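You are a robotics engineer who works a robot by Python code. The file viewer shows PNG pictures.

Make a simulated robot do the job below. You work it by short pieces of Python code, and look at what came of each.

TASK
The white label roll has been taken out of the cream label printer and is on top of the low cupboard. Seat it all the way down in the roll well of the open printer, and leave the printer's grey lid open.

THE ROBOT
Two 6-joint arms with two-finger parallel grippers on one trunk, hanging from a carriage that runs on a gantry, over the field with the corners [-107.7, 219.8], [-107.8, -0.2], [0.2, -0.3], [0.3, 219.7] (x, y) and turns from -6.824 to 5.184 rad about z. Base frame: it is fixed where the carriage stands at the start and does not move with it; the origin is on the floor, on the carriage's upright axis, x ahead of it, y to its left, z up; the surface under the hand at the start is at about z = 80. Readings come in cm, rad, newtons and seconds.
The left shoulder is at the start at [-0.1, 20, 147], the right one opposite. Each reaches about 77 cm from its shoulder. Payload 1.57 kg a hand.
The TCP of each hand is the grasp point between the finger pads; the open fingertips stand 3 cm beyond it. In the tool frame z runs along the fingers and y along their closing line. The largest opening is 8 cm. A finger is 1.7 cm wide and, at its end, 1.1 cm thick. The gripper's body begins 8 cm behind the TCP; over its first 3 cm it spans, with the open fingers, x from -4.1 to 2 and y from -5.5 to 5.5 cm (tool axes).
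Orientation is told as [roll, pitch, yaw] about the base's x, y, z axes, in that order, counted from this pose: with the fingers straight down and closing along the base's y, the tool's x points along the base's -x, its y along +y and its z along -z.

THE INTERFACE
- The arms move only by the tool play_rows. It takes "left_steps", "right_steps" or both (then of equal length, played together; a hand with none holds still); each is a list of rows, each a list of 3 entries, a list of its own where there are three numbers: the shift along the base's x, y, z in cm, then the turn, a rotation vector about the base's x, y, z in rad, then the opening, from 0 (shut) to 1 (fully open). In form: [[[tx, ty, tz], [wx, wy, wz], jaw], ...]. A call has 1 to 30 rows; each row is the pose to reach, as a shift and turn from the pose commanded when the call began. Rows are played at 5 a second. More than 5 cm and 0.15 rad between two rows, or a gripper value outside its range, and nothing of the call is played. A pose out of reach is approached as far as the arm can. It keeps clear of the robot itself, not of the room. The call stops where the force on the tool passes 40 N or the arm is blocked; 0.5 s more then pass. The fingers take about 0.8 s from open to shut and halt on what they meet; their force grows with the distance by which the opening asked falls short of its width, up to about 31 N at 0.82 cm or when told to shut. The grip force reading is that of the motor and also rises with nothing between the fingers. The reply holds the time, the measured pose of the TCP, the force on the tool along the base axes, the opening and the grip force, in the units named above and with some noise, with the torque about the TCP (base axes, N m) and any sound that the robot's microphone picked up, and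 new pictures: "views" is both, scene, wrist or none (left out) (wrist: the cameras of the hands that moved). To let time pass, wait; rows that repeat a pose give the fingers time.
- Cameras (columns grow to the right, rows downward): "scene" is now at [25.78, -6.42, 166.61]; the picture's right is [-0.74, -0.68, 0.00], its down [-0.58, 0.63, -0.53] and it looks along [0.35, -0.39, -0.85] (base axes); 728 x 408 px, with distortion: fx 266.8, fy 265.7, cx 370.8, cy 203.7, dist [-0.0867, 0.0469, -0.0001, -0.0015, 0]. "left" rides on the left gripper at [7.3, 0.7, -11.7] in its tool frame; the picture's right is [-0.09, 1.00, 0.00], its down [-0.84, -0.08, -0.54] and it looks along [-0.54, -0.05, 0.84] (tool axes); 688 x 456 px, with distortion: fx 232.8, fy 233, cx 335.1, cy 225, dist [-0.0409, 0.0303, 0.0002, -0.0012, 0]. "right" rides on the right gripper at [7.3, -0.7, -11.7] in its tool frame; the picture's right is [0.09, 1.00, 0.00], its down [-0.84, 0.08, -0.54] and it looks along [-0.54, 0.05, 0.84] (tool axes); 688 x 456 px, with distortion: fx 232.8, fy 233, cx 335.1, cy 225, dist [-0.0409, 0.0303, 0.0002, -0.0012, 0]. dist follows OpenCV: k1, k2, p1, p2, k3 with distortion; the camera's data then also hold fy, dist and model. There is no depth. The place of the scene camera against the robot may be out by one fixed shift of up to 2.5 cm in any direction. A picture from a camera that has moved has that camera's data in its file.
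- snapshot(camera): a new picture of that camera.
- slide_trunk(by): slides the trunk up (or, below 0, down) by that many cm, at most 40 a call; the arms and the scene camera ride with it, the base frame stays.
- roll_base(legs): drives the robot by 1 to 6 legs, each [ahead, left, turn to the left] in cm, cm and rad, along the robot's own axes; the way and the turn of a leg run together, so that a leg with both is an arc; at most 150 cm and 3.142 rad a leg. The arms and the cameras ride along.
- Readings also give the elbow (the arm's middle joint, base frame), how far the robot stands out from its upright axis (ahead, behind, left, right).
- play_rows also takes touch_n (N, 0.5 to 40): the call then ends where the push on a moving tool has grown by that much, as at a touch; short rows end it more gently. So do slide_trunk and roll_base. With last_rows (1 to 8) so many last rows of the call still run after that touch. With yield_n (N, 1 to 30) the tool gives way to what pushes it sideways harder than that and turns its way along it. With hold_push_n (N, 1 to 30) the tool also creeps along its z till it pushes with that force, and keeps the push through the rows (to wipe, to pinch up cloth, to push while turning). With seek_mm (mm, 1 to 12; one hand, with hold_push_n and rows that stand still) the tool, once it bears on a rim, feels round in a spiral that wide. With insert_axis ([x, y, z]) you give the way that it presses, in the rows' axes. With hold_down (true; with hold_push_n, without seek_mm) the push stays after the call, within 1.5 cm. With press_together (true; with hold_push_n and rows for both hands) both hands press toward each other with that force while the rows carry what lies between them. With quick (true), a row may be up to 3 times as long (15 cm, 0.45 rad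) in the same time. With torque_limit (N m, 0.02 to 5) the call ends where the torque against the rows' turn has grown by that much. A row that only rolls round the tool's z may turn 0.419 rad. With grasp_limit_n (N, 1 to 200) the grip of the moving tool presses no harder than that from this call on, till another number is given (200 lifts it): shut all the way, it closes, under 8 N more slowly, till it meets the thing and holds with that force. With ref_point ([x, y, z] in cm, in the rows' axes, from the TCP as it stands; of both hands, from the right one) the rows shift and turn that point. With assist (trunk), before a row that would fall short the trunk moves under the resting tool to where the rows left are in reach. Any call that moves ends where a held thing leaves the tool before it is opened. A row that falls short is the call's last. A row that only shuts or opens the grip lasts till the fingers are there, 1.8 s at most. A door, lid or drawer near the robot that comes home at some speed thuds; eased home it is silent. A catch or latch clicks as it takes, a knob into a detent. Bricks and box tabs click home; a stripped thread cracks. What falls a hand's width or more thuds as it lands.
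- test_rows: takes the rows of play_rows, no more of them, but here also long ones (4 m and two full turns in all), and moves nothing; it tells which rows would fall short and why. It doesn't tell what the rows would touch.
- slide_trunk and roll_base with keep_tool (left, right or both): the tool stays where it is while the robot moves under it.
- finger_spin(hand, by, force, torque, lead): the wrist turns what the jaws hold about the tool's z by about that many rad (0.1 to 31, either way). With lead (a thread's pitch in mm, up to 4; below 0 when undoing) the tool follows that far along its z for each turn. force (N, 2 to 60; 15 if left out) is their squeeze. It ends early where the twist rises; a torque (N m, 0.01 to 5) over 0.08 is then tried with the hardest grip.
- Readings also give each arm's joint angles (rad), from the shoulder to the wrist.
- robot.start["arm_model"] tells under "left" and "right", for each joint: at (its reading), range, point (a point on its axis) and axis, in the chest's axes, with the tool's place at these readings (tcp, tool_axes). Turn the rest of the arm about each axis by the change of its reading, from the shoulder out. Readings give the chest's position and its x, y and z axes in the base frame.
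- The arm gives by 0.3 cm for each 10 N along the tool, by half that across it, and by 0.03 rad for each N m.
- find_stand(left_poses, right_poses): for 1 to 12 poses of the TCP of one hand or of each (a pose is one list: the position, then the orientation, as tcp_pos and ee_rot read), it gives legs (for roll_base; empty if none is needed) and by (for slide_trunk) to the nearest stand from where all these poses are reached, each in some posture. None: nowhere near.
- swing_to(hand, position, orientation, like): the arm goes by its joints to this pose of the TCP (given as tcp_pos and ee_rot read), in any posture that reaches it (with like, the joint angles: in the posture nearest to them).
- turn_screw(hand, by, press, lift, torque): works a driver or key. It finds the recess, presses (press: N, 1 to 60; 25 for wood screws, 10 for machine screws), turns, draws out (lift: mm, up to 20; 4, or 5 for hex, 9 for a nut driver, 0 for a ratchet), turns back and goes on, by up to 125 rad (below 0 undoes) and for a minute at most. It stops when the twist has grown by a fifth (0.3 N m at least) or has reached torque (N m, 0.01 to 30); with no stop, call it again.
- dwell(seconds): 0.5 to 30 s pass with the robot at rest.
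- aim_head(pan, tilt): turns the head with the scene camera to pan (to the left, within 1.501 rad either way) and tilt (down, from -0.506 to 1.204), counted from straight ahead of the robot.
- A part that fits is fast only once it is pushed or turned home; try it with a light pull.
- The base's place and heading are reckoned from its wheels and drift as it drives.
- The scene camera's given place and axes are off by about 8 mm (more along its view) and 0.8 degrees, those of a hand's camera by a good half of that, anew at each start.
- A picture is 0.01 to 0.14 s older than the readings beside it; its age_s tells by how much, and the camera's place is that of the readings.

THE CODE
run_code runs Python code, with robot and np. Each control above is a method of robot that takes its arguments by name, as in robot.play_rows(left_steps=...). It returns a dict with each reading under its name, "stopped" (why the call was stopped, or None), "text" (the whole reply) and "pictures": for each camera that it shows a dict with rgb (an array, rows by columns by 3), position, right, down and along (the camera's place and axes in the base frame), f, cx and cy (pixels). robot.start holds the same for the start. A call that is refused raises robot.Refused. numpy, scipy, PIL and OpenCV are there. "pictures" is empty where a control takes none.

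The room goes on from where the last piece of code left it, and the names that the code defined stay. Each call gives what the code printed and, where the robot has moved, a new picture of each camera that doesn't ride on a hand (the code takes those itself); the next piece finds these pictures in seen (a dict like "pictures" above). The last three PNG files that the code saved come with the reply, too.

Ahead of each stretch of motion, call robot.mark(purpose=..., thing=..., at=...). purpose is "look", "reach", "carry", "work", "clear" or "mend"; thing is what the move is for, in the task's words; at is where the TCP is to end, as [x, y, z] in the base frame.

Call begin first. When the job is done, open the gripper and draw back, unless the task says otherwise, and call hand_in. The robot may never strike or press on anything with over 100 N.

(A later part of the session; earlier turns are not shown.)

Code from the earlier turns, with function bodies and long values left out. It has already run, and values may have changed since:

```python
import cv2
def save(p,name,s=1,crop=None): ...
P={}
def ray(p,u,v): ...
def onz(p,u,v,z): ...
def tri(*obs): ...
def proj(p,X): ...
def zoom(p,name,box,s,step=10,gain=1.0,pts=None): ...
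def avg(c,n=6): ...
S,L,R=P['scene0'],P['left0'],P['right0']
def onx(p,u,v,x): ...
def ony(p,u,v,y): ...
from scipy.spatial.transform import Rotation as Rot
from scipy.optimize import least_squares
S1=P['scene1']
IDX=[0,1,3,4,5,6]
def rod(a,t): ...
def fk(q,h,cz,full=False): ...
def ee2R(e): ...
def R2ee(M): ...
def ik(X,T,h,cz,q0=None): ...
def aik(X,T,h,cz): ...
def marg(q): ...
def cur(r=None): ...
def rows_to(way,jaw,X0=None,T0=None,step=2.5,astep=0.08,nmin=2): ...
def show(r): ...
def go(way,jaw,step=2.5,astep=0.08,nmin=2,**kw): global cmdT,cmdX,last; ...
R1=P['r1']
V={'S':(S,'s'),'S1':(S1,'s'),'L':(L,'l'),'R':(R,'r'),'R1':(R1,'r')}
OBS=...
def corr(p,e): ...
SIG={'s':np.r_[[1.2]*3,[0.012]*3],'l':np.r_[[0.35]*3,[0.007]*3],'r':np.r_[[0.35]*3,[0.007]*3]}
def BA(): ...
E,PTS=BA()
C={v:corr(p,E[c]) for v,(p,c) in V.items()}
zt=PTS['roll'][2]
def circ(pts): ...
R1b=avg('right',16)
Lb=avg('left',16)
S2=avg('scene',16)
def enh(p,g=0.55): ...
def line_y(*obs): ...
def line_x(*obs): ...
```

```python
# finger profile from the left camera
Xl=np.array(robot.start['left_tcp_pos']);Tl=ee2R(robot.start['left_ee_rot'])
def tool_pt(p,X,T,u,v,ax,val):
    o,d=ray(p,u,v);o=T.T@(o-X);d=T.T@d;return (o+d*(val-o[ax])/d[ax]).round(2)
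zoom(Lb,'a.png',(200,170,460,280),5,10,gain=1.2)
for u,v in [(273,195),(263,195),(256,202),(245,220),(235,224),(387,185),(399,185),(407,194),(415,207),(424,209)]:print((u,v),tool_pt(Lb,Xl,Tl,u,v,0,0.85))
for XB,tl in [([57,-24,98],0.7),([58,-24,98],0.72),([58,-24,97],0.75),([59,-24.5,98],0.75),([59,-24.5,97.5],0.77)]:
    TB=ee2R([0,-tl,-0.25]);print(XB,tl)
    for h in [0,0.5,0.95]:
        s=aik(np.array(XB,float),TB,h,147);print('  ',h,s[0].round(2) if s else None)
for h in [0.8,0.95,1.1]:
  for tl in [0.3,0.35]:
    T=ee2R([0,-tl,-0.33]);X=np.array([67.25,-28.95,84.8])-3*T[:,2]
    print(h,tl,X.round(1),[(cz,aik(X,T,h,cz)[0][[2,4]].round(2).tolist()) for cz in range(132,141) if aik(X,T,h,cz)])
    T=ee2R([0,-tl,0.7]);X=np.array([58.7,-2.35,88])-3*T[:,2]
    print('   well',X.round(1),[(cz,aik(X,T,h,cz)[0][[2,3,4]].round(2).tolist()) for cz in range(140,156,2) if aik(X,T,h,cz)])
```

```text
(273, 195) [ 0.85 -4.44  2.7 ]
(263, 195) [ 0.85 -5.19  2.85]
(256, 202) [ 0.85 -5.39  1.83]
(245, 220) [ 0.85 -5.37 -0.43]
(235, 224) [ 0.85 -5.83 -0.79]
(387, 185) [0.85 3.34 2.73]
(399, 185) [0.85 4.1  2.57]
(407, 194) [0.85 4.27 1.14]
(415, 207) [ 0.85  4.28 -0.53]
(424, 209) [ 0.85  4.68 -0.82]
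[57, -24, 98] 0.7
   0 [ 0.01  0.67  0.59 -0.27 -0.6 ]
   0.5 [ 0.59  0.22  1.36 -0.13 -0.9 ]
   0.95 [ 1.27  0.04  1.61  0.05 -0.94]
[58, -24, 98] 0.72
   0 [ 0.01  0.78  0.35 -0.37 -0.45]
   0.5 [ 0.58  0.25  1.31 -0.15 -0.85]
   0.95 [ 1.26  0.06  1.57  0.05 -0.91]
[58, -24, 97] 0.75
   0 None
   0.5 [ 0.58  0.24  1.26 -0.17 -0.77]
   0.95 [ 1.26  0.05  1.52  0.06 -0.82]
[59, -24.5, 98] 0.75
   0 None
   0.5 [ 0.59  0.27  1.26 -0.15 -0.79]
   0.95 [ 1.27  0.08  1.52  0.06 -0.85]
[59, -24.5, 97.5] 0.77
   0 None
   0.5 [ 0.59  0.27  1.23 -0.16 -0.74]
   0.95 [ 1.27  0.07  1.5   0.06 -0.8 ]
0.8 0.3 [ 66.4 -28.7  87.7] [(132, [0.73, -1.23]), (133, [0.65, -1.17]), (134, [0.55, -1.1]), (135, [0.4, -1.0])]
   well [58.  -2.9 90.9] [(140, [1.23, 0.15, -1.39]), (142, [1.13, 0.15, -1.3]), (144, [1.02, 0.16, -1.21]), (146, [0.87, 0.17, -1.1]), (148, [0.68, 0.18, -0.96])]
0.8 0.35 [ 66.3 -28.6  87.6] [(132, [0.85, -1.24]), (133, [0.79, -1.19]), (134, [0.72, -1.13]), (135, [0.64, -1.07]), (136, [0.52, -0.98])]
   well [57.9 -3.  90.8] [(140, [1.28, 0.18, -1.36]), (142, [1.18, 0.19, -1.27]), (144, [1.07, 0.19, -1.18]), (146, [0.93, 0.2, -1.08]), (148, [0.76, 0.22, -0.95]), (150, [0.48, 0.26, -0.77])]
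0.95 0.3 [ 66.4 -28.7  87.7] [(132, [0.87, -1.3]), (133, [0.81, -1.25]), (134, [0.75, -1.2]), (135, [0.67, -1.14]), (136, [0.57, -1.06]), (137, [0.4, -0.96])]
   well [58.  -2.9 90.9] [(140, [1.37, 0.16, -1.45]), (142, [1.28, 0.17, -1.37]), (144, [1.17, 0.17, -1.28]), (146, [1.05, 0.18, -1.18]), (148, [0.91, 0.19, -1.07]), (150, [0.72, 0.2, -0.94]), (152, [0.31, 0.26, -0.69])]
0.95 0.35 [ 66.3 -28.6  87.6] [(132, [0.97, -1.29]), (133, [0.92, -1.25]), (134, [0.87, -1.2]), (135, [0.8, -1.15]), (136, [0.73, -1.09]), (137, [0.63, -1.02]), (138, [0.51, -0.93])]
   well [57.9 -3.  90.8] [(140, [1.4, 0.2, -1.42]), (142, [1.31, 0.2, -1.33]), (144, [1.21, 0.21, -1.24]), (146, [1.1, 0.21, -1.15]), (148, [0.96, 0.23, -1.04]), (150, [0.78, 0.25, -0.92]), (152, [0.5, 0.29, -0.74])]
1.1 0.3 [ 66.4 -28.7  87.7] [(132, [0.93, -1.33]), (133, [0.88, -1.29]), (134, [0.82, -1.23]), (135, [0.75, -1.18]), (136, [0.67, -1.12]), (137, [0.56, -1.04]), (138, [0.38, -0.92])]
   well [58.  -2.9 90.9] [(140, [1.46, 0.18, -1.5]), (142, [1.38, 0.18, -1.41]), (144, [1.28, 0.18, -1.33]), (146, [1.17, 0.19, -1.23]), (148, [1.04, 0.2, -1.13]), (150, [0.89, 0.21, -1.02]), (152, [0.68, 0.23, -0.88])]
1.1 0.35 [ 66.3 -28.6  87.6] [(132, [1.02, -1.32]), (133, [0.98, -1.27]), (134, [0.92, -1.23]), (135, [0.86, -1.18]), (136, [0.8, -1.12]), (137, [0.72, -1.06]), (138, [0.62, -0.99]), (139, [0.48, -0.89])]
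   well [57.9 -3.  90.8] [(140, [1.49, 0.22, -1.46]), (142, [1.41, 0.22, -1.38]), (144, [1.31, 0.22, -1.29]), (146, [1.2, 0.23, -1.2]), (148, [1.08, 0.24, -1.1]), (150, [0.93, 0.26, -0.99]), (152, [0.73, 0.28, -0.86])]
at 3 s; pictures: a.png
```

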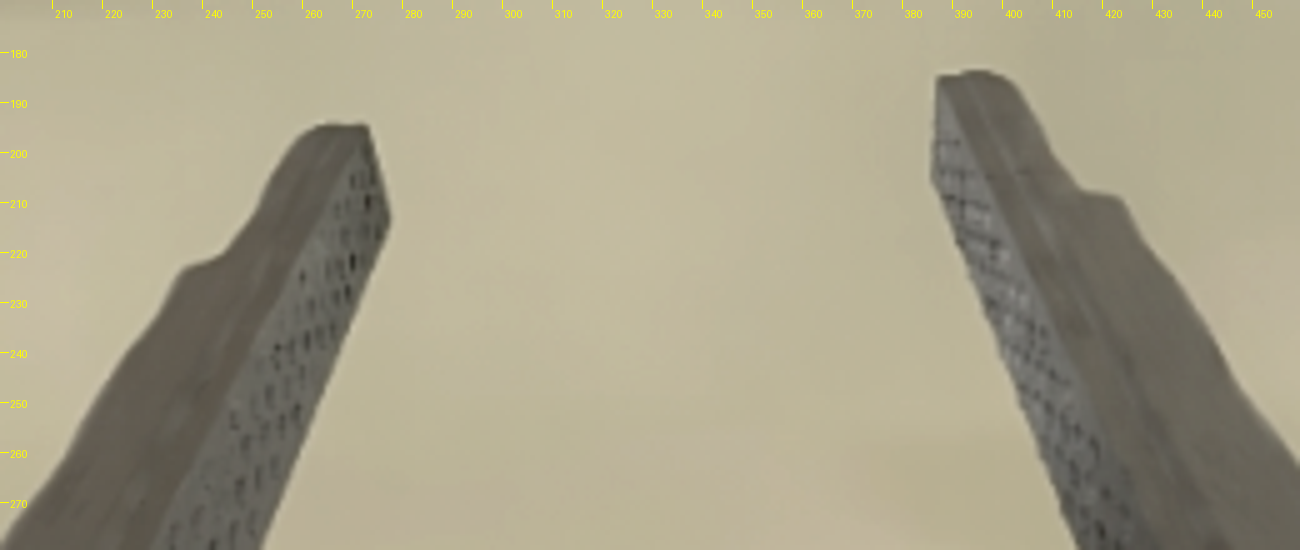

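```python
robot.mark(purpose='reach',thing='white label roll',at=[66.2,-28.6,87.6])
r=go([([57.5,-24,98.2],ee2R([0,-0.72,-0.25]))],1)
P['r2']=avg('right',6);X2,T2=cur()
r=robot.roll_base(legs=[[0,0,0.95]],keep_tool='right');last=r;print(r['text'])
r=robot.aim_head(pan=-1.3,tilt=1.05);last=r
P['r3']=avg('right',6);X3,T3=cur();P['scene3']=avg('scene',6)
save(P['r2'],'a.png',2);save(P['r3'],'b.png',2)
```

```text
None {'right_tcp_pos': [57.36, -23.96, 98.11], 'right_ee_rot': [0.005, -0.721, -0.252], 'right_contact_force': [-0.6, -0.8, 0.6], 'right_wrist_torque': [0.03, -0.01, 0.0], 'right_grip_width': 8.02, 'right_finger_force': 0.1, 'right_joint angles': [0.009, 0.698, 0.0, 0.541, -0.302, -0.555, 0.443], 'robot x, y, heading': [0.08, 0.03, -0.001], 'chest position': [-0.1, 0.08, 147.01]}
clock: 12.9
left_tcp_pos: [14.69, 53.8, 109.25]
left_ee_rot: [-0.001, -1.001, 0.933]
left_contact_force: [0.6, -0.4, 0.6]
left_wrist_torque: [0.02, 0.0, -0.01]
left_grip_width: 8.0
left_finger_force: 0.2
left_joint angles: [0.0, 0.211, 0.0, 1.644, 0.0, -0.857, 0.0]
left_elbow: [-10.62, 19.78, 118.17]
right_tcp_pos: [56.96, -24.87, 98.24]
right_ee_rot: [0.0, -0.719, -0.264]
right_contact_force: [-0.3, 0.3, -0.6]
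right_wrist_torque: [0.0, 0.05, 0.01]
right_grip_width: 8.02
right_finger_force: 0.0
right_joint angles: [1.264, 0.045, 0.0, 1.593, 0.054, -0.922, -0.08]
right_elbow: [20.61, -13.52, 116.83]
trunk travel left (down, up): [-54.9, 8.7]
robot x, y, heading: [0.32, 0.23, 0.934]
stands out: [55.1, 9.4, 26.3, 65.0]
chest position: [-0.1, 0.08, 147.01]
chest axes: [[0.5941, 0.8044, 0.0], [-0.8044, 0.5941, 0.0], [0.0, 0.0, 1.0]]
head pan, tilt: [0.449, 1.049]
at 15 s; pictures: scene, a.png, b.png
```

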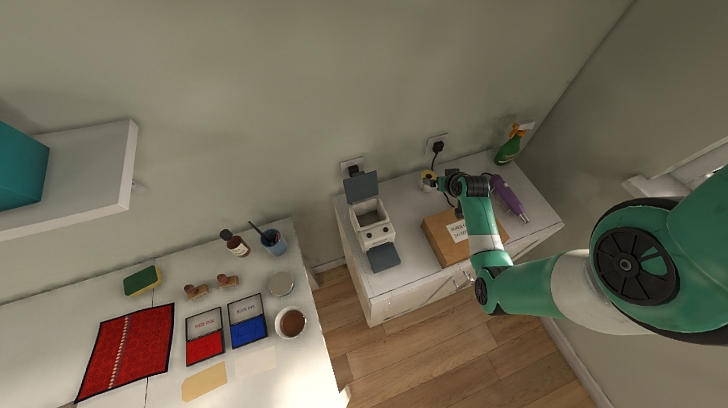

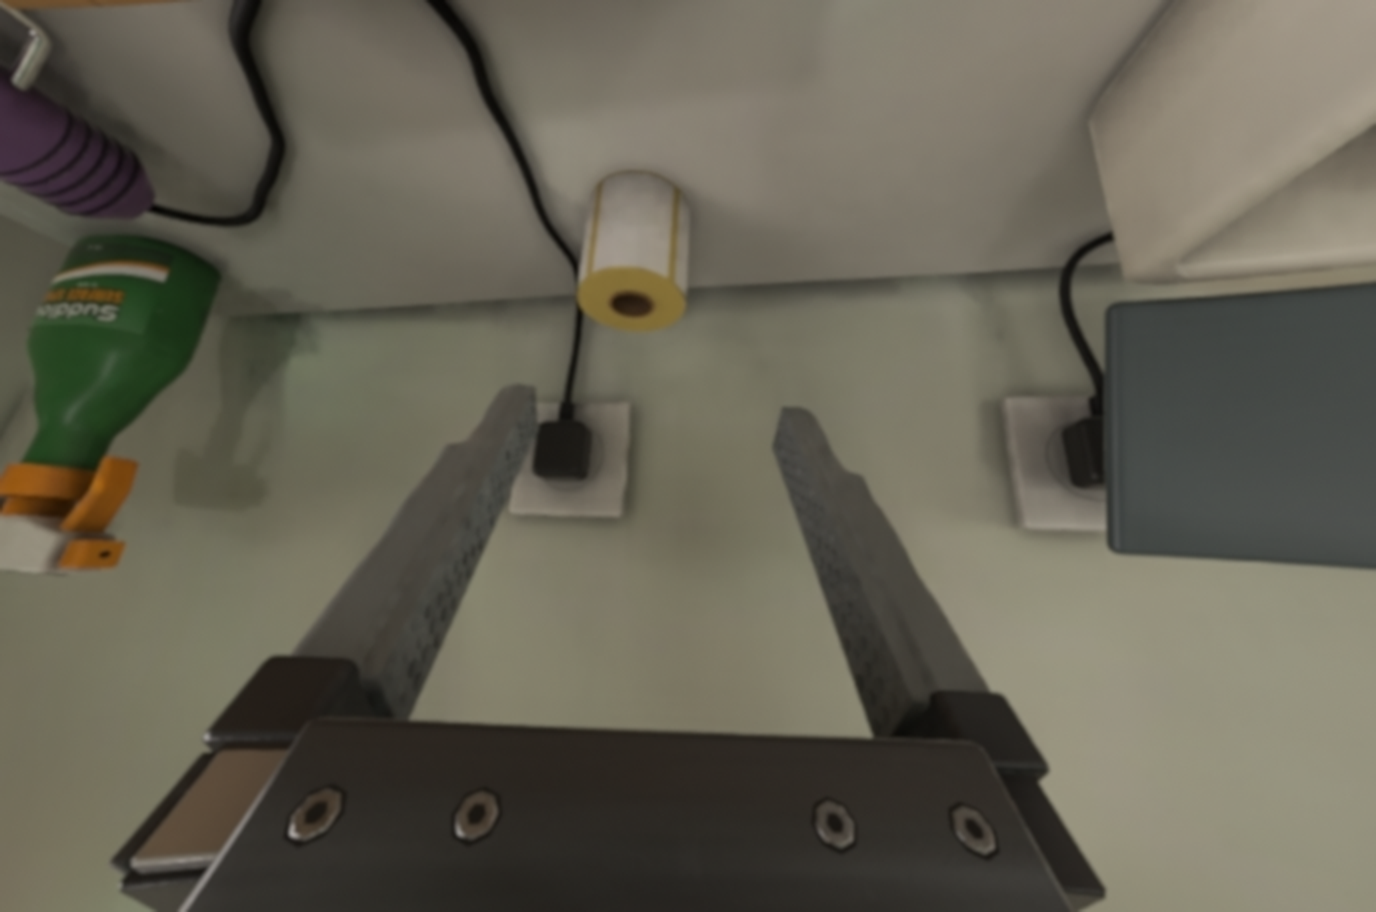

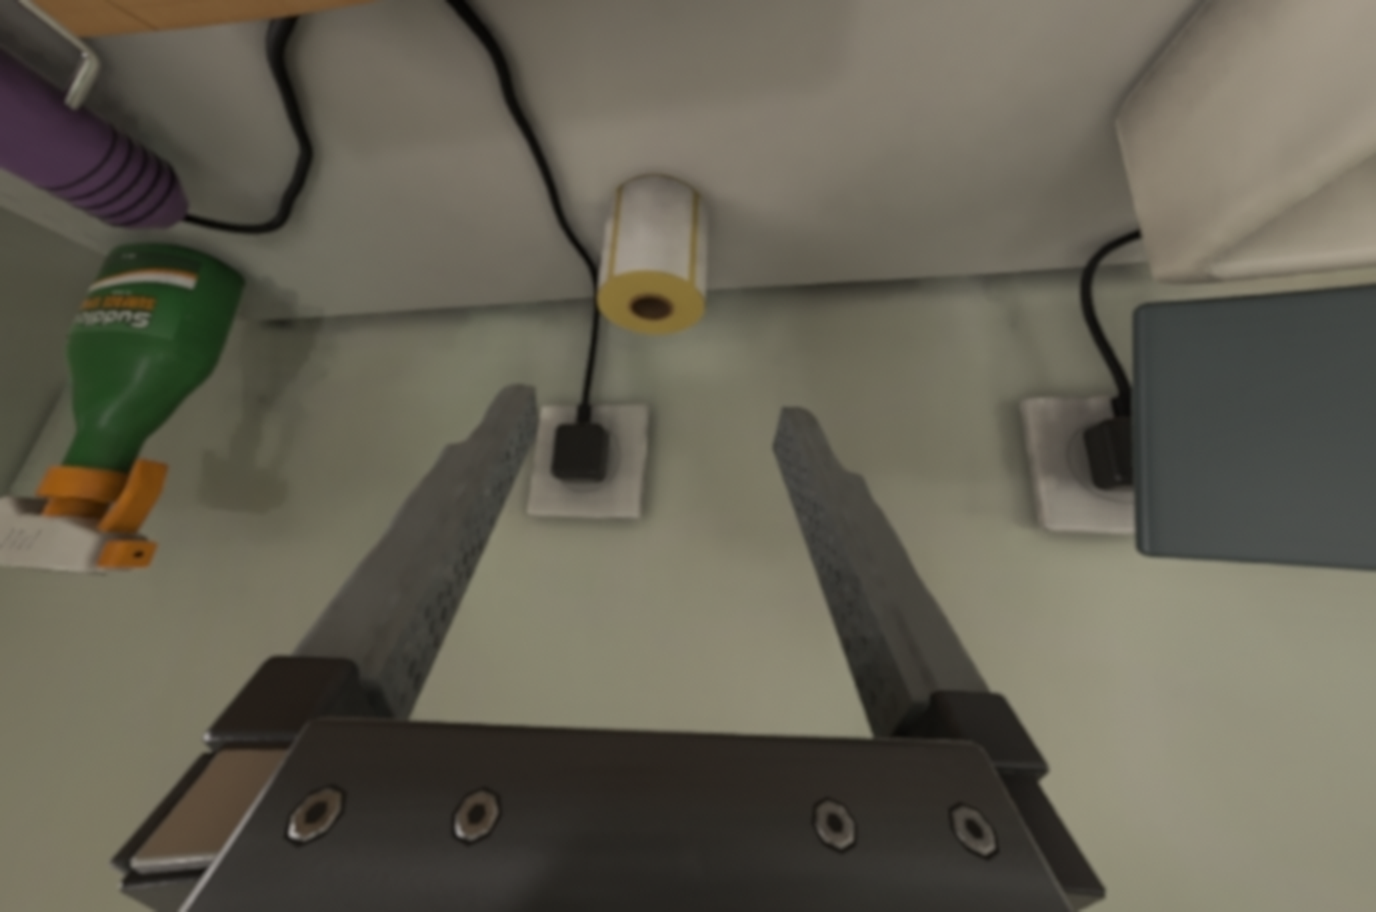

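```python
cmdX,cmdT=cur()
for tl in [0.3,0.35,0.4,0.45]:
    T=ee2R([0,-tl,-0.3])
    for z in [92,93,94,95]:
        X=np.array([67.25,-28.95,z])-3*T[:,2]
        print(tl,X.round(1),robot.test_rows(right_steps=rows_to([(X,T)],1))['text'][:260])
zoom(P['r3'],'a.png',(235,180,435,270),7,10,gain=1.5)
zoom(P['r3'],'b.png',(285,75,370,175),10,10,gain=1.5)
zoom(P['scene3'],'c.png',(330,125,460,280),7,10,gain=1.5)
```

```text
0.3 [ 66.4 -28.7  94.9] right hand would fall short: row 1, 2, 3, 4, 5, 6 (row 1: joint 5 at its end (1 is at the shoulder); short by 0.4 cm and 0.017 rad; no clear posture reaches the last pose from here; with assist the robot looks for a place from which the rows are in reach)
0.3 [ 66.4 -28.7  95.9] right hand would fall short: row 1, 2, 3, 4, 5, 6 (row 1: joint 5 at its end (1 is at the shoulder); short by 0.5 cm and 0.035 rad; no clear posture reaches the last pose from here; with assist the robot looks for a place from which the rows are in reach)
0.3 [ 66.4 -28.7  96.9] right hand would fall short: row 1, 2, 3, 4, 5, 6 (row 1: joint 5 at its end (1 is at the shoulder); short by 0.6 cm and 0.035 rad; no clear posture reaches the last pose from here; with assist the robot looks for a place from which the rows are in reach)
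0.3 [ 66.4 -28.7  97.9] right hand would fall short: row 1, 2, 3, 4, 5, 6 (row 1: joint 5 at its end (1 is at the shoulder); short by 0.7 cm and 0.035 rad; another posture of the arm reaches the last pose; with assist the robot looks for a place from which the rows are in reach)
0.35 [ 66.3 -28.6  94.8] right hand would fall short: row 2, 3, 4, 5 (row 2: joint 5 at its end (1 is at the shoulder); short by 2.0 cm and 0.087 rad; no clear posture reaches the last pose from here; with assist the robot looks for a place from which the rows are in reach)
0.35 [ 66.3 -28.6  95.8] right hand would fall short: row 1, 2, 3, 4, 5 (row 1: joint 5 at its end (1 is at the shoulder); short by 0.6 cm and 0.035 rad; no clear posture reaches the last pose from here; with assist the robot looks for a place from which the rows are in reach)
0.35 [ 66.3 -28.6  96.8] right hand would fall short: row 1, 2, 3, 4, 5 (row 1: joint 5 at its end (1 is at the shoulder); short by 0.7 cm and 0.035 rad; another posture of the arm reaches the last pose; with assist the robot looks for a place from which the rows are in reach)
0.35 [ 66.3 -28.6  97.8] right hand would fall short: row 1, 2, 3, 4, 5 (row 1: joint 5 at its end (1 is at the shoulder); short by 0.9 cm and 0.035 rad; no clear posture reaches the last pose from here; it does with the tool turned by [-0.157, -0.506, 0.0] rad about the base axes; wi
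0.4 [ 66.1 -28.6  94.8] right hand would fall short: row 2, 3, 4 (row 2: joint 5 at its end (1 is at the shoulder); short by 1.7 cm and 0.052 rad; another posture of the arm reaches the last pose; with assist the robot looks for a place from which the rows are in reach)
0.4 [ 66.1 -28.6  95.8] right hand would fall short: row 2, 3, 4, 5 (row 2: joint 5 at its end (1 is at the shoulder); short by 1.9 cm and 0.07 rad; another posture of the arm reaches the last pose; with assist the robot looks for a place from which the rows are in reach)
0.4 [ 66.1 -28.6  96.8] right hand would fall short: row 1, 2, 3, 4, 5 (row 1: joint 5 at its end (1 is at the shoulder); short by 0.5 cm and 0.017 rad; another posture of the arm reaches the last pose; with assist the robot looks for a place from which the rows are in reach)
0.4 [ 66.1 -28.6  97.8] right hand would fall short: row 1, 2, 3, 4, 5 (row 1: joint 5 at its end (1 is at the shoulder); short by 0.6 cm and 0.017 rad; no clear posture reaches the last pose from here; it does with the tool turned by [-0.07, -0.244, 0.0] rad about the base axes; wit
0.45 [ 66.  -28.6  94.7] every row is in reach
0.45 [ 66.  -28.6  95.7] right hand would fall short: row 2, 3 (row 2: joint 5 at its end (1 is at the shoulder); short by 0.9 cm and 0.035 rad; another posture of the arm reaches the last pose; with assist the robot looks for a place from which the rows are in reach)
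0.45 [ 66.  -28.6  96.7] right hand would fall short: row 2, 3, 4 (row 2: joint 5 at its end (1 is at the shoulder); short by 2.3 cm and 0.07 rad; another posture of the arm reaches the last pose; with assist the robot looks for a place from which the rows are in reach)
0.45 [ 66.  -28.6  97.7] right hand would fall short: row 1, 2, 3, 4 (row 1: joint 5 at its end (1 is at the shoulder); short by 0.7 cm and 0.017 rad; no clear posture reaches the last pose from here; it does with the tool turned by [-0.07, -0.244, 0.0] rad about the base axes; with a
at 15 s; pictures: scene, a.png, b.png, c.png
```

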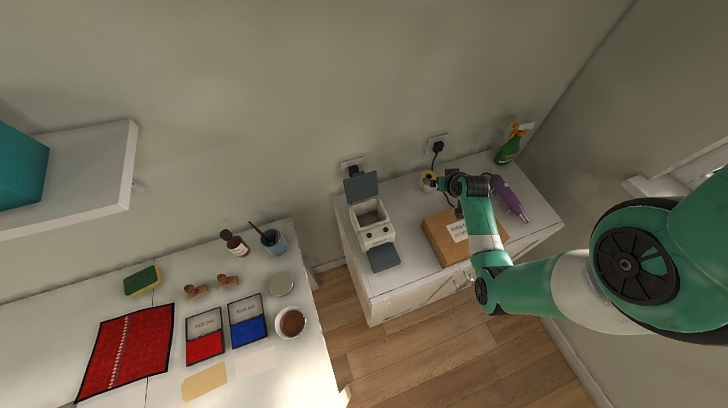

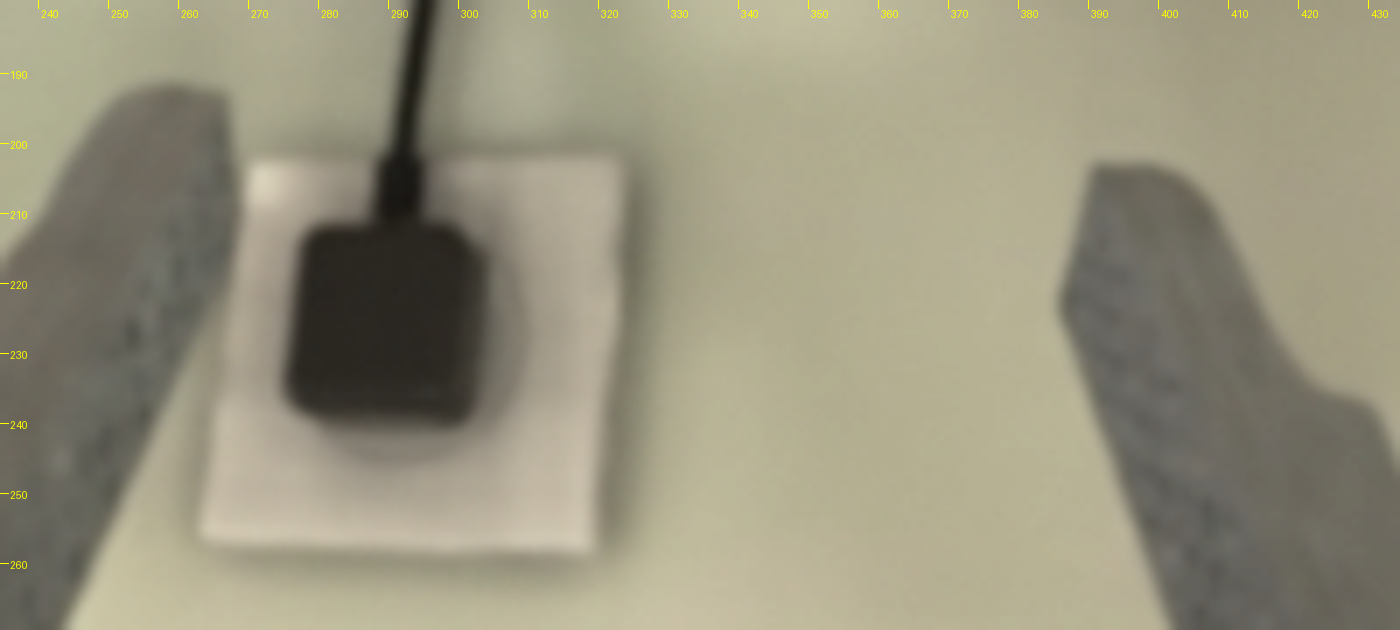

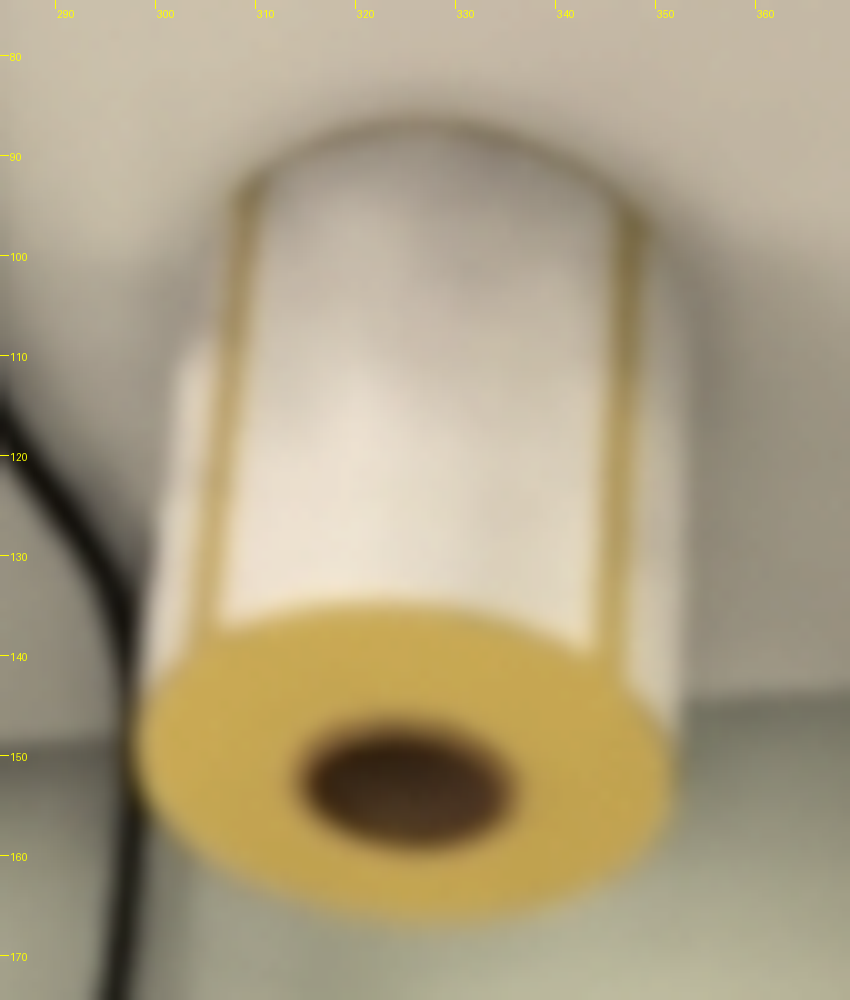

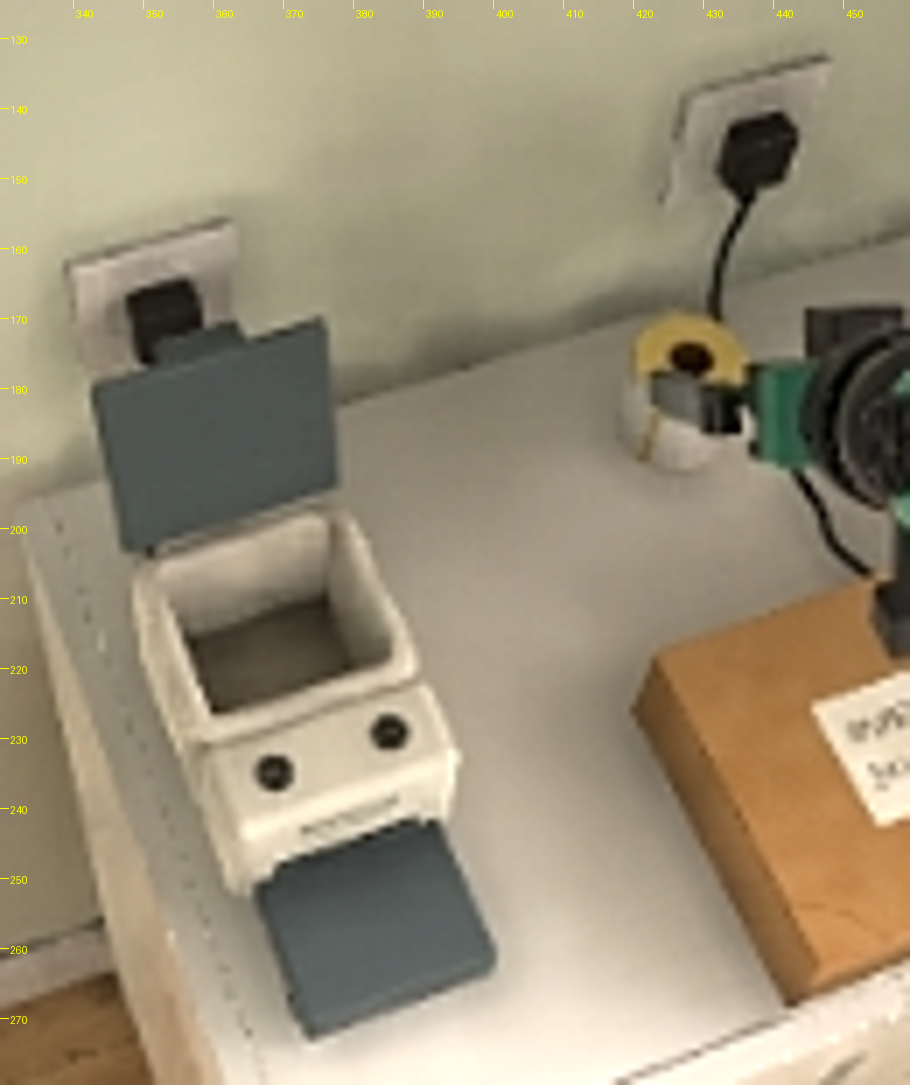

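```python
V.update({'R2':(P['r2'],'r'),'R3':(P['r3'],'r'),'S3':(P['scene3'],'s')})
OBS['roll']+=[('R3',325,153),('R2',315,151.3),('S3',428.1,175.6)]
OBS['s2r']+=[('R3',263,257),('R2',254,256),('S3',448,133)]
OBS['s2l']=[('R3',319,258.5),('R2',310,258),('R',266,125),('S3',427.5,139),('S1',551,243)]
OBS['s1r']+=[('S3',362.5,156.5)];OBS['s1l']+=[('S3',339.5,163)]
OBS['lhr']+=[('S3',378,194)];OBS['lhl']+=[('S3',346.8,203.5)];OBS['ltr']+=[('S3',376.2,170.2)];OBS['ltl']+=[('S3',342.8,179.8)]
OBS['br']+=[('S3',385.1,229)];OBS['bl']+=[('S3',368.6,234.9)];OBS['parc']+=[('S3',423,218)]
TIP={'r':[((0.85,-4,3),(267,192.8)),((0.85,4,3),(390.3,202.8)),((-0.85,4,3),(385.8,223)),((-0.85,-4,3),(268.5,213))],
     'l':[((0.85,-4,3),(273,194.7)),((0.85,4,3),(386.8,184.8)),((-0.85,4,3),(385.7,205)),((-0.85,-4,3),(277.8,214))]}
TIPV={'r':('R3',X3,T3),'l':('L',Xl,Tl)}
SIG={'s':np.r_[[1.2]*3,[0.012]*3],'l':np.r_[[0.4,0.4,0.6],[0.008]*3],'r':np.r_[[0.4,0.4,0.6],[0.008]*3]}
SV=np.r_[[0.12]*3,[0.003]*3]
def BA():
    names=list(OBS);vs=list(V);X0=np.concatenate([tri(*[(V[v][0],a,b) for v,a,b in OBS[n]])[0] for n in names]);o=19+6*len(vs)
    def cams(x):
        E={c:x[6*i:6*i+6] for i,c in enumerate('slr')}
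        return E,{v:corr(V[v][0],E[V[v][1]]+x[19+6*j:25+6*j]) for j,v in enumerate(vs)}
    def f(x):
        E,C=cams(x);res=[E[c]/SIG[c] for c in 'slr']+[x[18:19]/0.15,x[19:o]/np.tile(SV,len(vs))]
        for c in TIP:
            v,X,T=TIPV[c];q=corr(V[v][0],E[c])
            for t,uv in TIP[c]:res.append((proj(q,X+T@(np.array(t)+[0,0,x[18]]))[0]-uv)/1.2)
        for i,n in enumerate(names):
            for v,a,b in OBS[n]: res.append((proj(C[v],x[o+3*i:o+3+3*i])[0]-[a,b])/0.6)
        return np.concatenate(res)
    s=least_squares(f,np.r_[np.zeros(o),X0],loss='soft_l1',x_scale='jac',max_nfev=25)
    E,C=cams(s.x)
    print('rms',np.sqrt(np.mean(s.fun[o:]**2)),{c:E[c].round(3) for c in E},s.x[18],'tip res',s.fun[o:o+16].round(1))
    for i,n in enumerate(names):print(n,s.x[o+3*i:o+3+3*i].round(2))
    return E,C,{n:s.x[o+3*i:o+3+3*i] for i,n in enumerate(names)}
E,C,PTS=BA();zt=PTS['roll'][2]
print(circ([onz(C['R3'],u,v,zt) for u,v in [(298,149),(305,138.5),(323,134.3),(345,141),(352,152),(345,162.5),(328,166.7),(308,162)]]))
for top,bot in [((304.6,138.5),(309.5,91.5)),((345.3,141),(347.7,95)),((323,134.3),(326.5,86))]:
    t=onz(C['R3'],*top,zt);b=onx(C['R3'],*bot,t[0]);print(t.round(2),b.round(2))
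print('floor back',line_y(('L',100,1.5),('R1',503,122.5),('S1',432,258),('S',270,286),('S3',367,212.5)))
print('front inner top',line_y(('R1',570,106.7),('S1',426,273.6),('S',280,299.8),('S3',373,222.5)))
H=0.934;CZ=147.0;OFF=np.array([-0.1,0.08,0])
def jpath(X1,T1,n,h=None,cz=None):
    h=H if h is None else h;cz=CZ if cz is None else cz
    qa=np.array(last['right_joint angles'])[IDX];qa,e=ik(cmdX-OFF,cmdT,h,cz,qa)
    s=aik(X1-OFF,T1,h,cz)
    if not s: return None,None
    qb,e=ik(X1-OFF,T1,h,cz,np.r_[s[0],0])
    way=[]
    for i in range(1,n):
        x,t=fk(qa+(qb-qa)*i/n,h,cz);way.append((x+OFF,t))
    return way+[(X1,T1)],np.r_[qb,e].round(2)
for tl in [0.32,0.35,0.38]:
    T=ee2R([0,-tl,-0.3])
    for z in [92.5,93,93.5,94,94.5]:
        X=np.r_[PTS['roll'][:2],z]-3*T[:,2];w,qb=jpath(X,T,8)
        print(tl,X.round(1),qb,robot.test_rows(right_steps=rows_to(w,1,nmin=1))['text'][:140] if w else None)
```

```text
rms 0.4562126700885628 {'s': array([ 0.184,  0.797,  0.623,  0.017,  0.002, -0.012]), 'l': array([ 0.588, -0.127, -0.138,  0.002, -0.   , -0.008]), 'r': array([ 0.286, -0.82 ,  0.966, -0.004,  0.008,  0.004])} 0.19578372775214897 tip res [ 0.  -0.8  0.5 -0.9 -0.3  0.5  0.1  1.6  0.1 -1.1 -0.2 -0.2  0.1  1.
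  0.4  0.1]
roll [ 67.27 -28.3   86.05]
lhr [64.39 -7.13 89.18]
lhl [64.29  3.9  89.33]
ltr [66.86 -6.95 99.17]
ltl [66.87  3.82 99.15]
s1r [75.52 -5.71 97.09]
s1l [75.52  2.56 97.03]
s2r [ 75.65 -38.61  96.97]
br [51.17 -4.41 89.26]
bl [51.22  1.15 89.11]
parc [ 51.65 -18.41  86.78]
s2l [ 75.51 -30.28  96.96]
(array([ 67.17, -28.24,   3.11]), np.float64(0.06))
[ 64.48 -29.8   86.05] [ 64.48 -29.82  79.85]
[ 65.37 -25.65  86.05] [ 65.37 -25.62  80.01]
[ 64.04 -27.72  86.05] [ 64.04 -27.77  79.83]
floor back (array([61.94, 83.94]), array([-0.07,  0.01, -0.04, -0.22,  0.33]))
front inner top (array([54.71, 88.9 ]), array([ 0.04,  0.13, -0.01, -0.15]))
0.32 [ 66.4 -28.   95.3] None None
0.32 [ 66.4 -28.   95.8] None None
0.32 [ 66.4 -28.   96.3] None None
0.32 [ 66.4 -28.   96.8] [ 1.25  0.87  0.33  0.01 -0.88 -0.02  0.  ] every row is in reach
0.32 [ 66.4 -28.   97.3] [ 1.25  0.81  0.47  0.01 -0.96 -0.02  0.  ] every row is in reach
0.35 [ 66.3 -28.   95.3] None None
0.35 [ 66.3 -28.   95.8] None None
0.35 [ 66.3 -28.   96.3] [ 1.25  0.8   0.44  0.01 -0.89 -0.02  0.  ] every row is in reach
0.35 [ 66.3 -28.   96.8] [ 1.25  0.77  0.53  0.01 -0.95 -0.02  0.  ] every row is in reach
0.35 [ 66.3 -28.   97.3] [ 1.25  0.77  0.54  0.01 -0.96 -0.02  0.23] every row is in reach
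0.38 [ 66.2 -28.   95.3] [ 1.25  0.79  0.39  0.01 -0.8  -0.02  0.  ] every row is in reach
0.38 [ 66.2 -28.   95.8] [ 1.25  0.75  0.5   0.01 -0.87 -0.02  0.  ] every row is in reach
0.38 [ 66.2 -28.   96.3] [ 1.25  0.73  0.57  0.01 -0.92 -0.02  0.  ] every row is in reach
0.38 [ 66.2 -28.   96.8] [ 1.25  0.71  0.63  0.01 -0.96 -0.02  0.03] every row is in reach
0.38 [ 66.2 -28.   97.3] [ 1.25  0.73  0.61  0.01 -0.96 -0.02  0.37] right hand would fall short: row 8 (row 8: joint 5 at its end (1 is at the shoulder); short by 0.4 cm and 0.017 rad; no clear posture reache
at 15 s; pictures: scene
```

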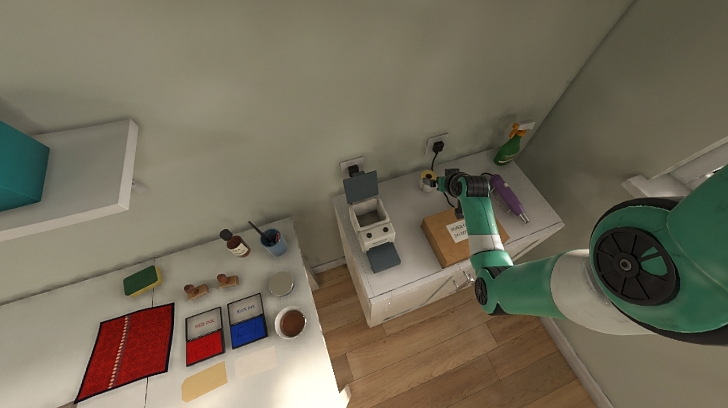

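```python
TG=ee2R([0,-0.35,-0.3]);X=np.array([67.2,-28.27,93.55])-3*TG[:,2]
w,qb=jpath(X,TG,8);print([x.round(1) for x,t in w])
robot.mark(purpose='reach',thing='white label roll',at=[66.2,-28.0,87.2])
r=go(w,1,nmin=1)
P['r4']=avg('right',6);X4,T4=cur()
save(P['r4'],'a.png',2)
if not r['stopped']:
    r=robot.slide_trunk(by=-5.3);last=r;show(r)
    P['r5']=avg('right',6);X5,T5=cur();P['scene5']=avg('scene',6)
    save(P['r5'],'b.png',2)
    zoom(P['scene5'],'c.png',(330,125,490,290),6,10,gain=1.5)
```

```text
[array([ 58.7, -25.5,  97. ]), array([ 60.4, -26. ,  96.1]), array([ 61.8, -26.5,  95.4]), array([ 63.1, -27. ,  95.1]), array([ 64.2, -27.3,  95. ]), array([ 65.1, -27.6,  95.2]), array([ 65.8, -27.8,  95.7]), array([ 66.2, -28. ,  96.4])]
None {'right_tcp_pos': [66.27, -27.92, 96.38], 'right_ee_rot': [0.003, -0.348, -0.304], 'right_contact_force': [0.5, 0.0, -0.6], 'right_wrist_torque': [-0.02, 0.01, 0.01], 'right_grip_width': 8.02, 'right_finger_force': 0.0, 'right_joint angles': [1.244, 0.808, 0.0, 0.428, 0.005, -0.887, -0.009], 'robot x, y, heading': [0.32, 0.23, 0.934], 'chest position': [-0.1, 0.08, 147.01]}
None {'right_tcp_pos': [66.45, -27.98, 91.0], 'right_ee_rot': [0.003, -0.348, -0.304], 'right_contact_force': [0.2, 0.1, 0.1], 'right_wrist_torque': [-0.05, 0.01, 0.01], 'right_grip_width': 8.02, 'right_finger_force': 0.1, 'right_joint angles': [1.244, 0.812, 0.0, 0.415, 0.005, -0.878, -0.009], 'robot x, y, heading': [0.32, 0.23, 0.934], 'chest position': [-0.03, -0.07, 141.67]}
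at 19 s; pictures: scene, a.png, b.png, c.png
```

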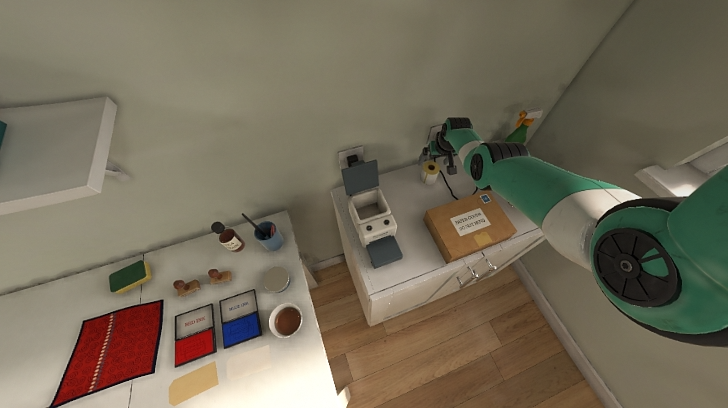

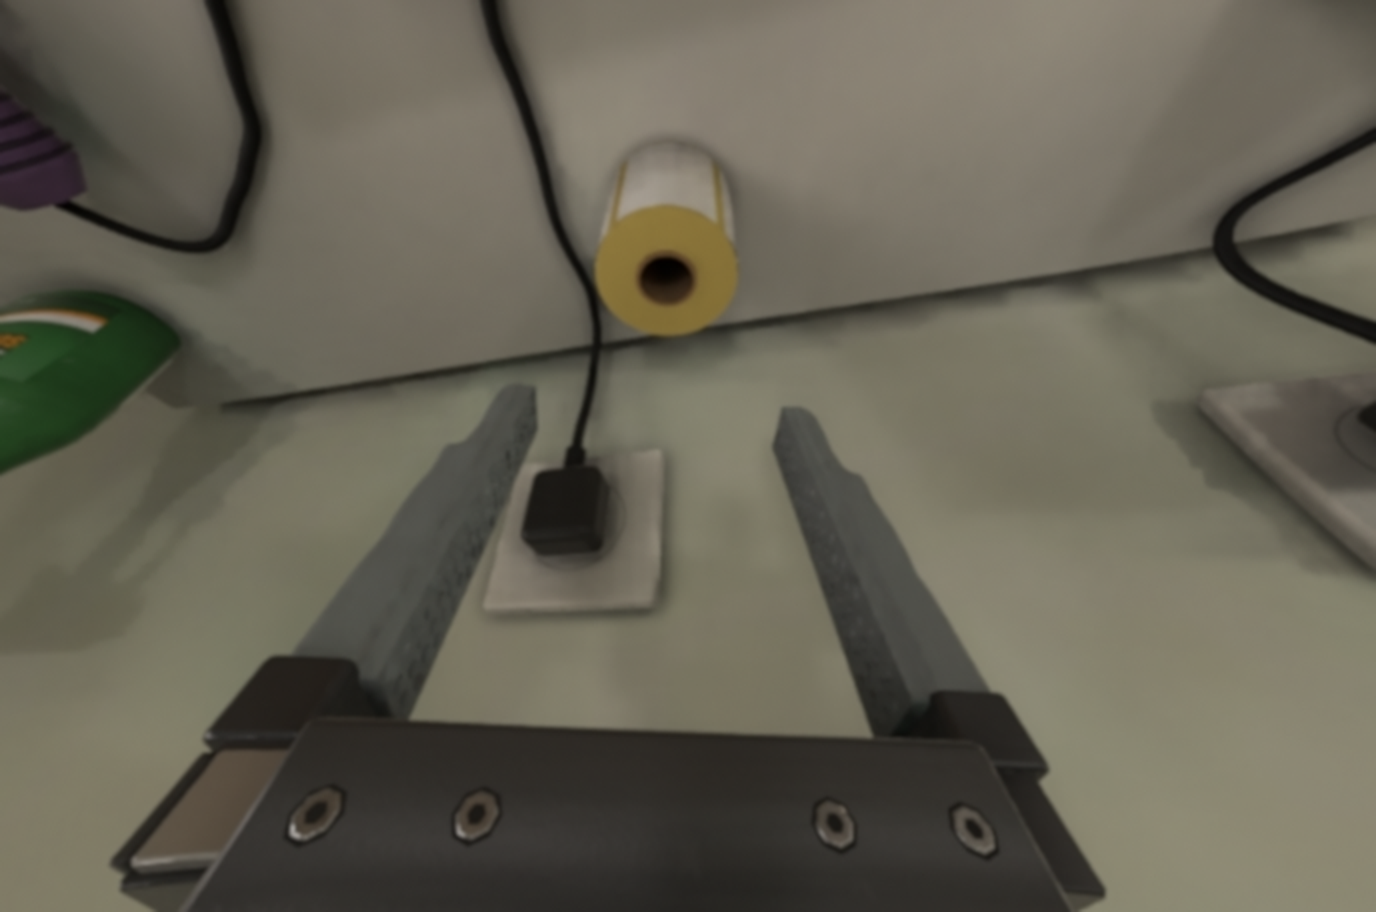

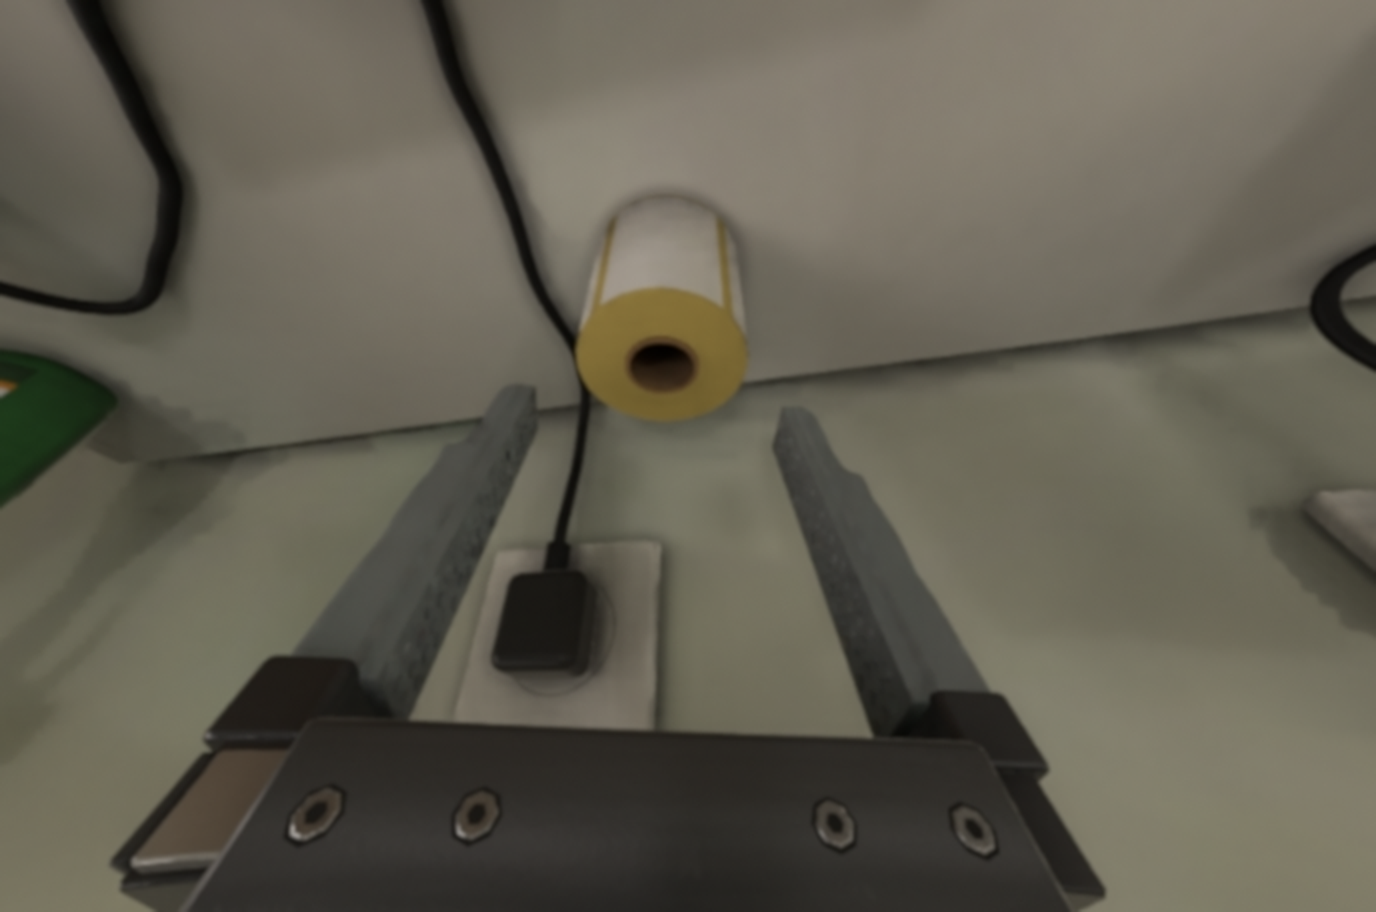

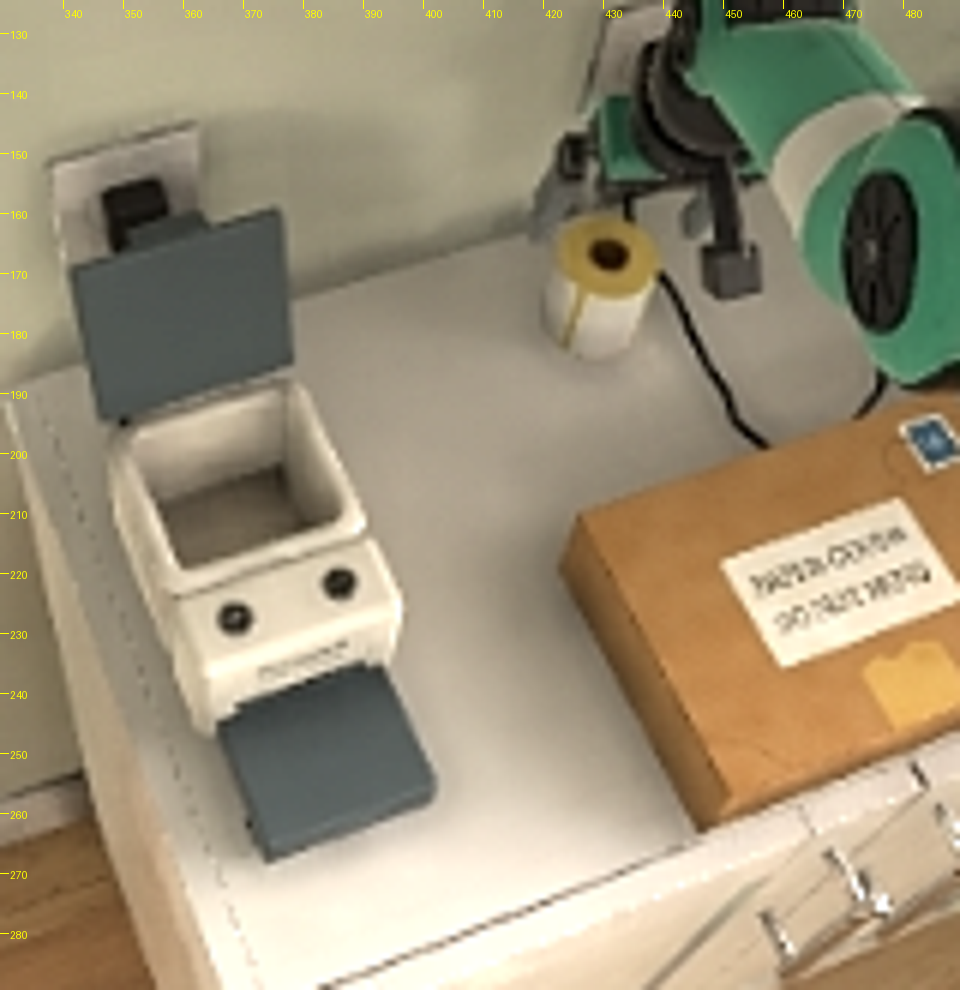

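```python
def yellow(p,box):
    a=p['rgb'].astype(np.float32);s=(a[...,0]+a[...,1])/2;y=(s-a[...,2])/(s+10)
    y=cv2.resize(y,None,fx=4,fy=4,interpolation=cv2.INTER_CUBIC);b=cv2.resize(s,None,fx=4,fy=4)
    m=np.zeros(y.shape,np.uint8);x0,y0,x1,y1=[4*k for k in box]
    m[y0:y1,x0:x1]=((y>0.34)&(b>60))[y0:y1,x0:x1]
    c=max(cv2.findContours(m,cv2.RETR_EXTERNAL,cv2.CHAIN_APPROX_NONE)[0],key=cv2.contourArea)[:,0]
    return (c[::15]+0.5)/4-0.5
c4,c5=corr(P['r4'],E['r']),corr(P['r5'],E['r'])
k4,k5=yellow(P['r4'],(280,100,390,180)),yellow(P['r5'],(280,140,390,220))
def rcirc(pts):
    pts=np.array(pts)[:,:2];s=least_squares(lambda x:np.linalg.norm(pts-x[:2],axis=1)-x[2],np.r_[pts.mean(0),3],loss='cauchy',f_scale=0.05);return s.x.round(2),np.median(np.abs(s.fun)).round(3)
for z in [85.5,85.8,86.1,86.4]:
    print(z,rcirc([onz(c4,u,v,z) for u,v in k4]),rcirc([onz(c5,u,v,z) for u,v in k5]),onz(C['R3'],325,153,z).round(2))
print('tips',X5+3.1*T5[:,2])
```

```text
85.5 (array([ 67.37, -28.26,   3.12]), np.float64(0.037)) (array([ 67.44, -28.38,   3.15]), np.float64(0.024)) [ 68.12 -28.5   85.5 ]
85.8 (array([ 67.18, -28.21,   3.07]), np.float64(0.036)) (array([ 67.18, -28.31,   3.08]), np.float64(0.024)) [ 67.67 -28.38  85.8 ]
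86.1 (array([ 67.  , -28.15,   3.02]), np.float64(0.036)) (array([ 66.91, -28.24,   3.01]), np.float64(0.023)) [ 67.23 -28.25  86.1 ]
86.4 (array([ 66.81, -28.1 ,   2.97]), np.float64(0.035)) (array([ 66.65, -28.17,   2.93]), np.float64(0.022)) [ 66.78 -28.13  86.4 ]
tips [ 67.46146222 -28.28757352  88.08583756]
at 19 s; pictures: none, as the robot has not moved
```

```python
robot.mark(purpose='reach',thing='white label roll',at=[66.4,-28.0,87.2])
r=robot.slide_trunk(by=-3.8,touch_n=6);last=r;show(r)
if not r['stopped']:
    r=robot.play_rows(right_steps=[[[0,0,0],[0,0,0],0]],grasp_limit_n=22);last=r;show(r)
P['r6']=avg('right',6);X6,T6=cur();P['scene6']=avg('scene',6)
save(P['r6'],'b.png',2)
zoom(P['scene6'],'c.png',(390,120,480,200),10,10,gain=1.5)
```

```text
None {'right_tcp_pos': [66.4, -27.98, 87.36], 'right_ee_rot': [0.003, -0.348, -0.304], 'right_contact_force': [-0.1, -0.8, -1.3], 'right_wrist_torque': [0.0, 0.0, 0.0], 'right_grip_width': 8.02, 'right_finger_force': 0.1, 'right_joint angles': [1.246, 0.813, 0.0, 0.412, 0.005, -0.876, -0.01], 'robot x, y, heading': [0.32, 0.23, 0.934], 'chest position': [-0.09, -0.01, 137.96]}
None {'right_tcp_pos': [66.42, -27.98, 87.37], 'right_ee_rot': [0.001, -0.35, -0.304], 'right_contact_force': [0.1, -0.2, 0.8], 'right_wrist_torque': [0.0, 0.0, 0.01], 'right_grip_width': 5.87, 'right_finger_force': 20.9, 'right_joint angles': [1.246, 0.815, 0.0, 0.41, 0.005, -0.874, -0.01], 'robot x, y, heading': [0.32, 0.23, 0.934], 'chest position': [-0.09, -0.01, 137.96]}
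at 23 s; pictures: scene, b.png, c.png
```

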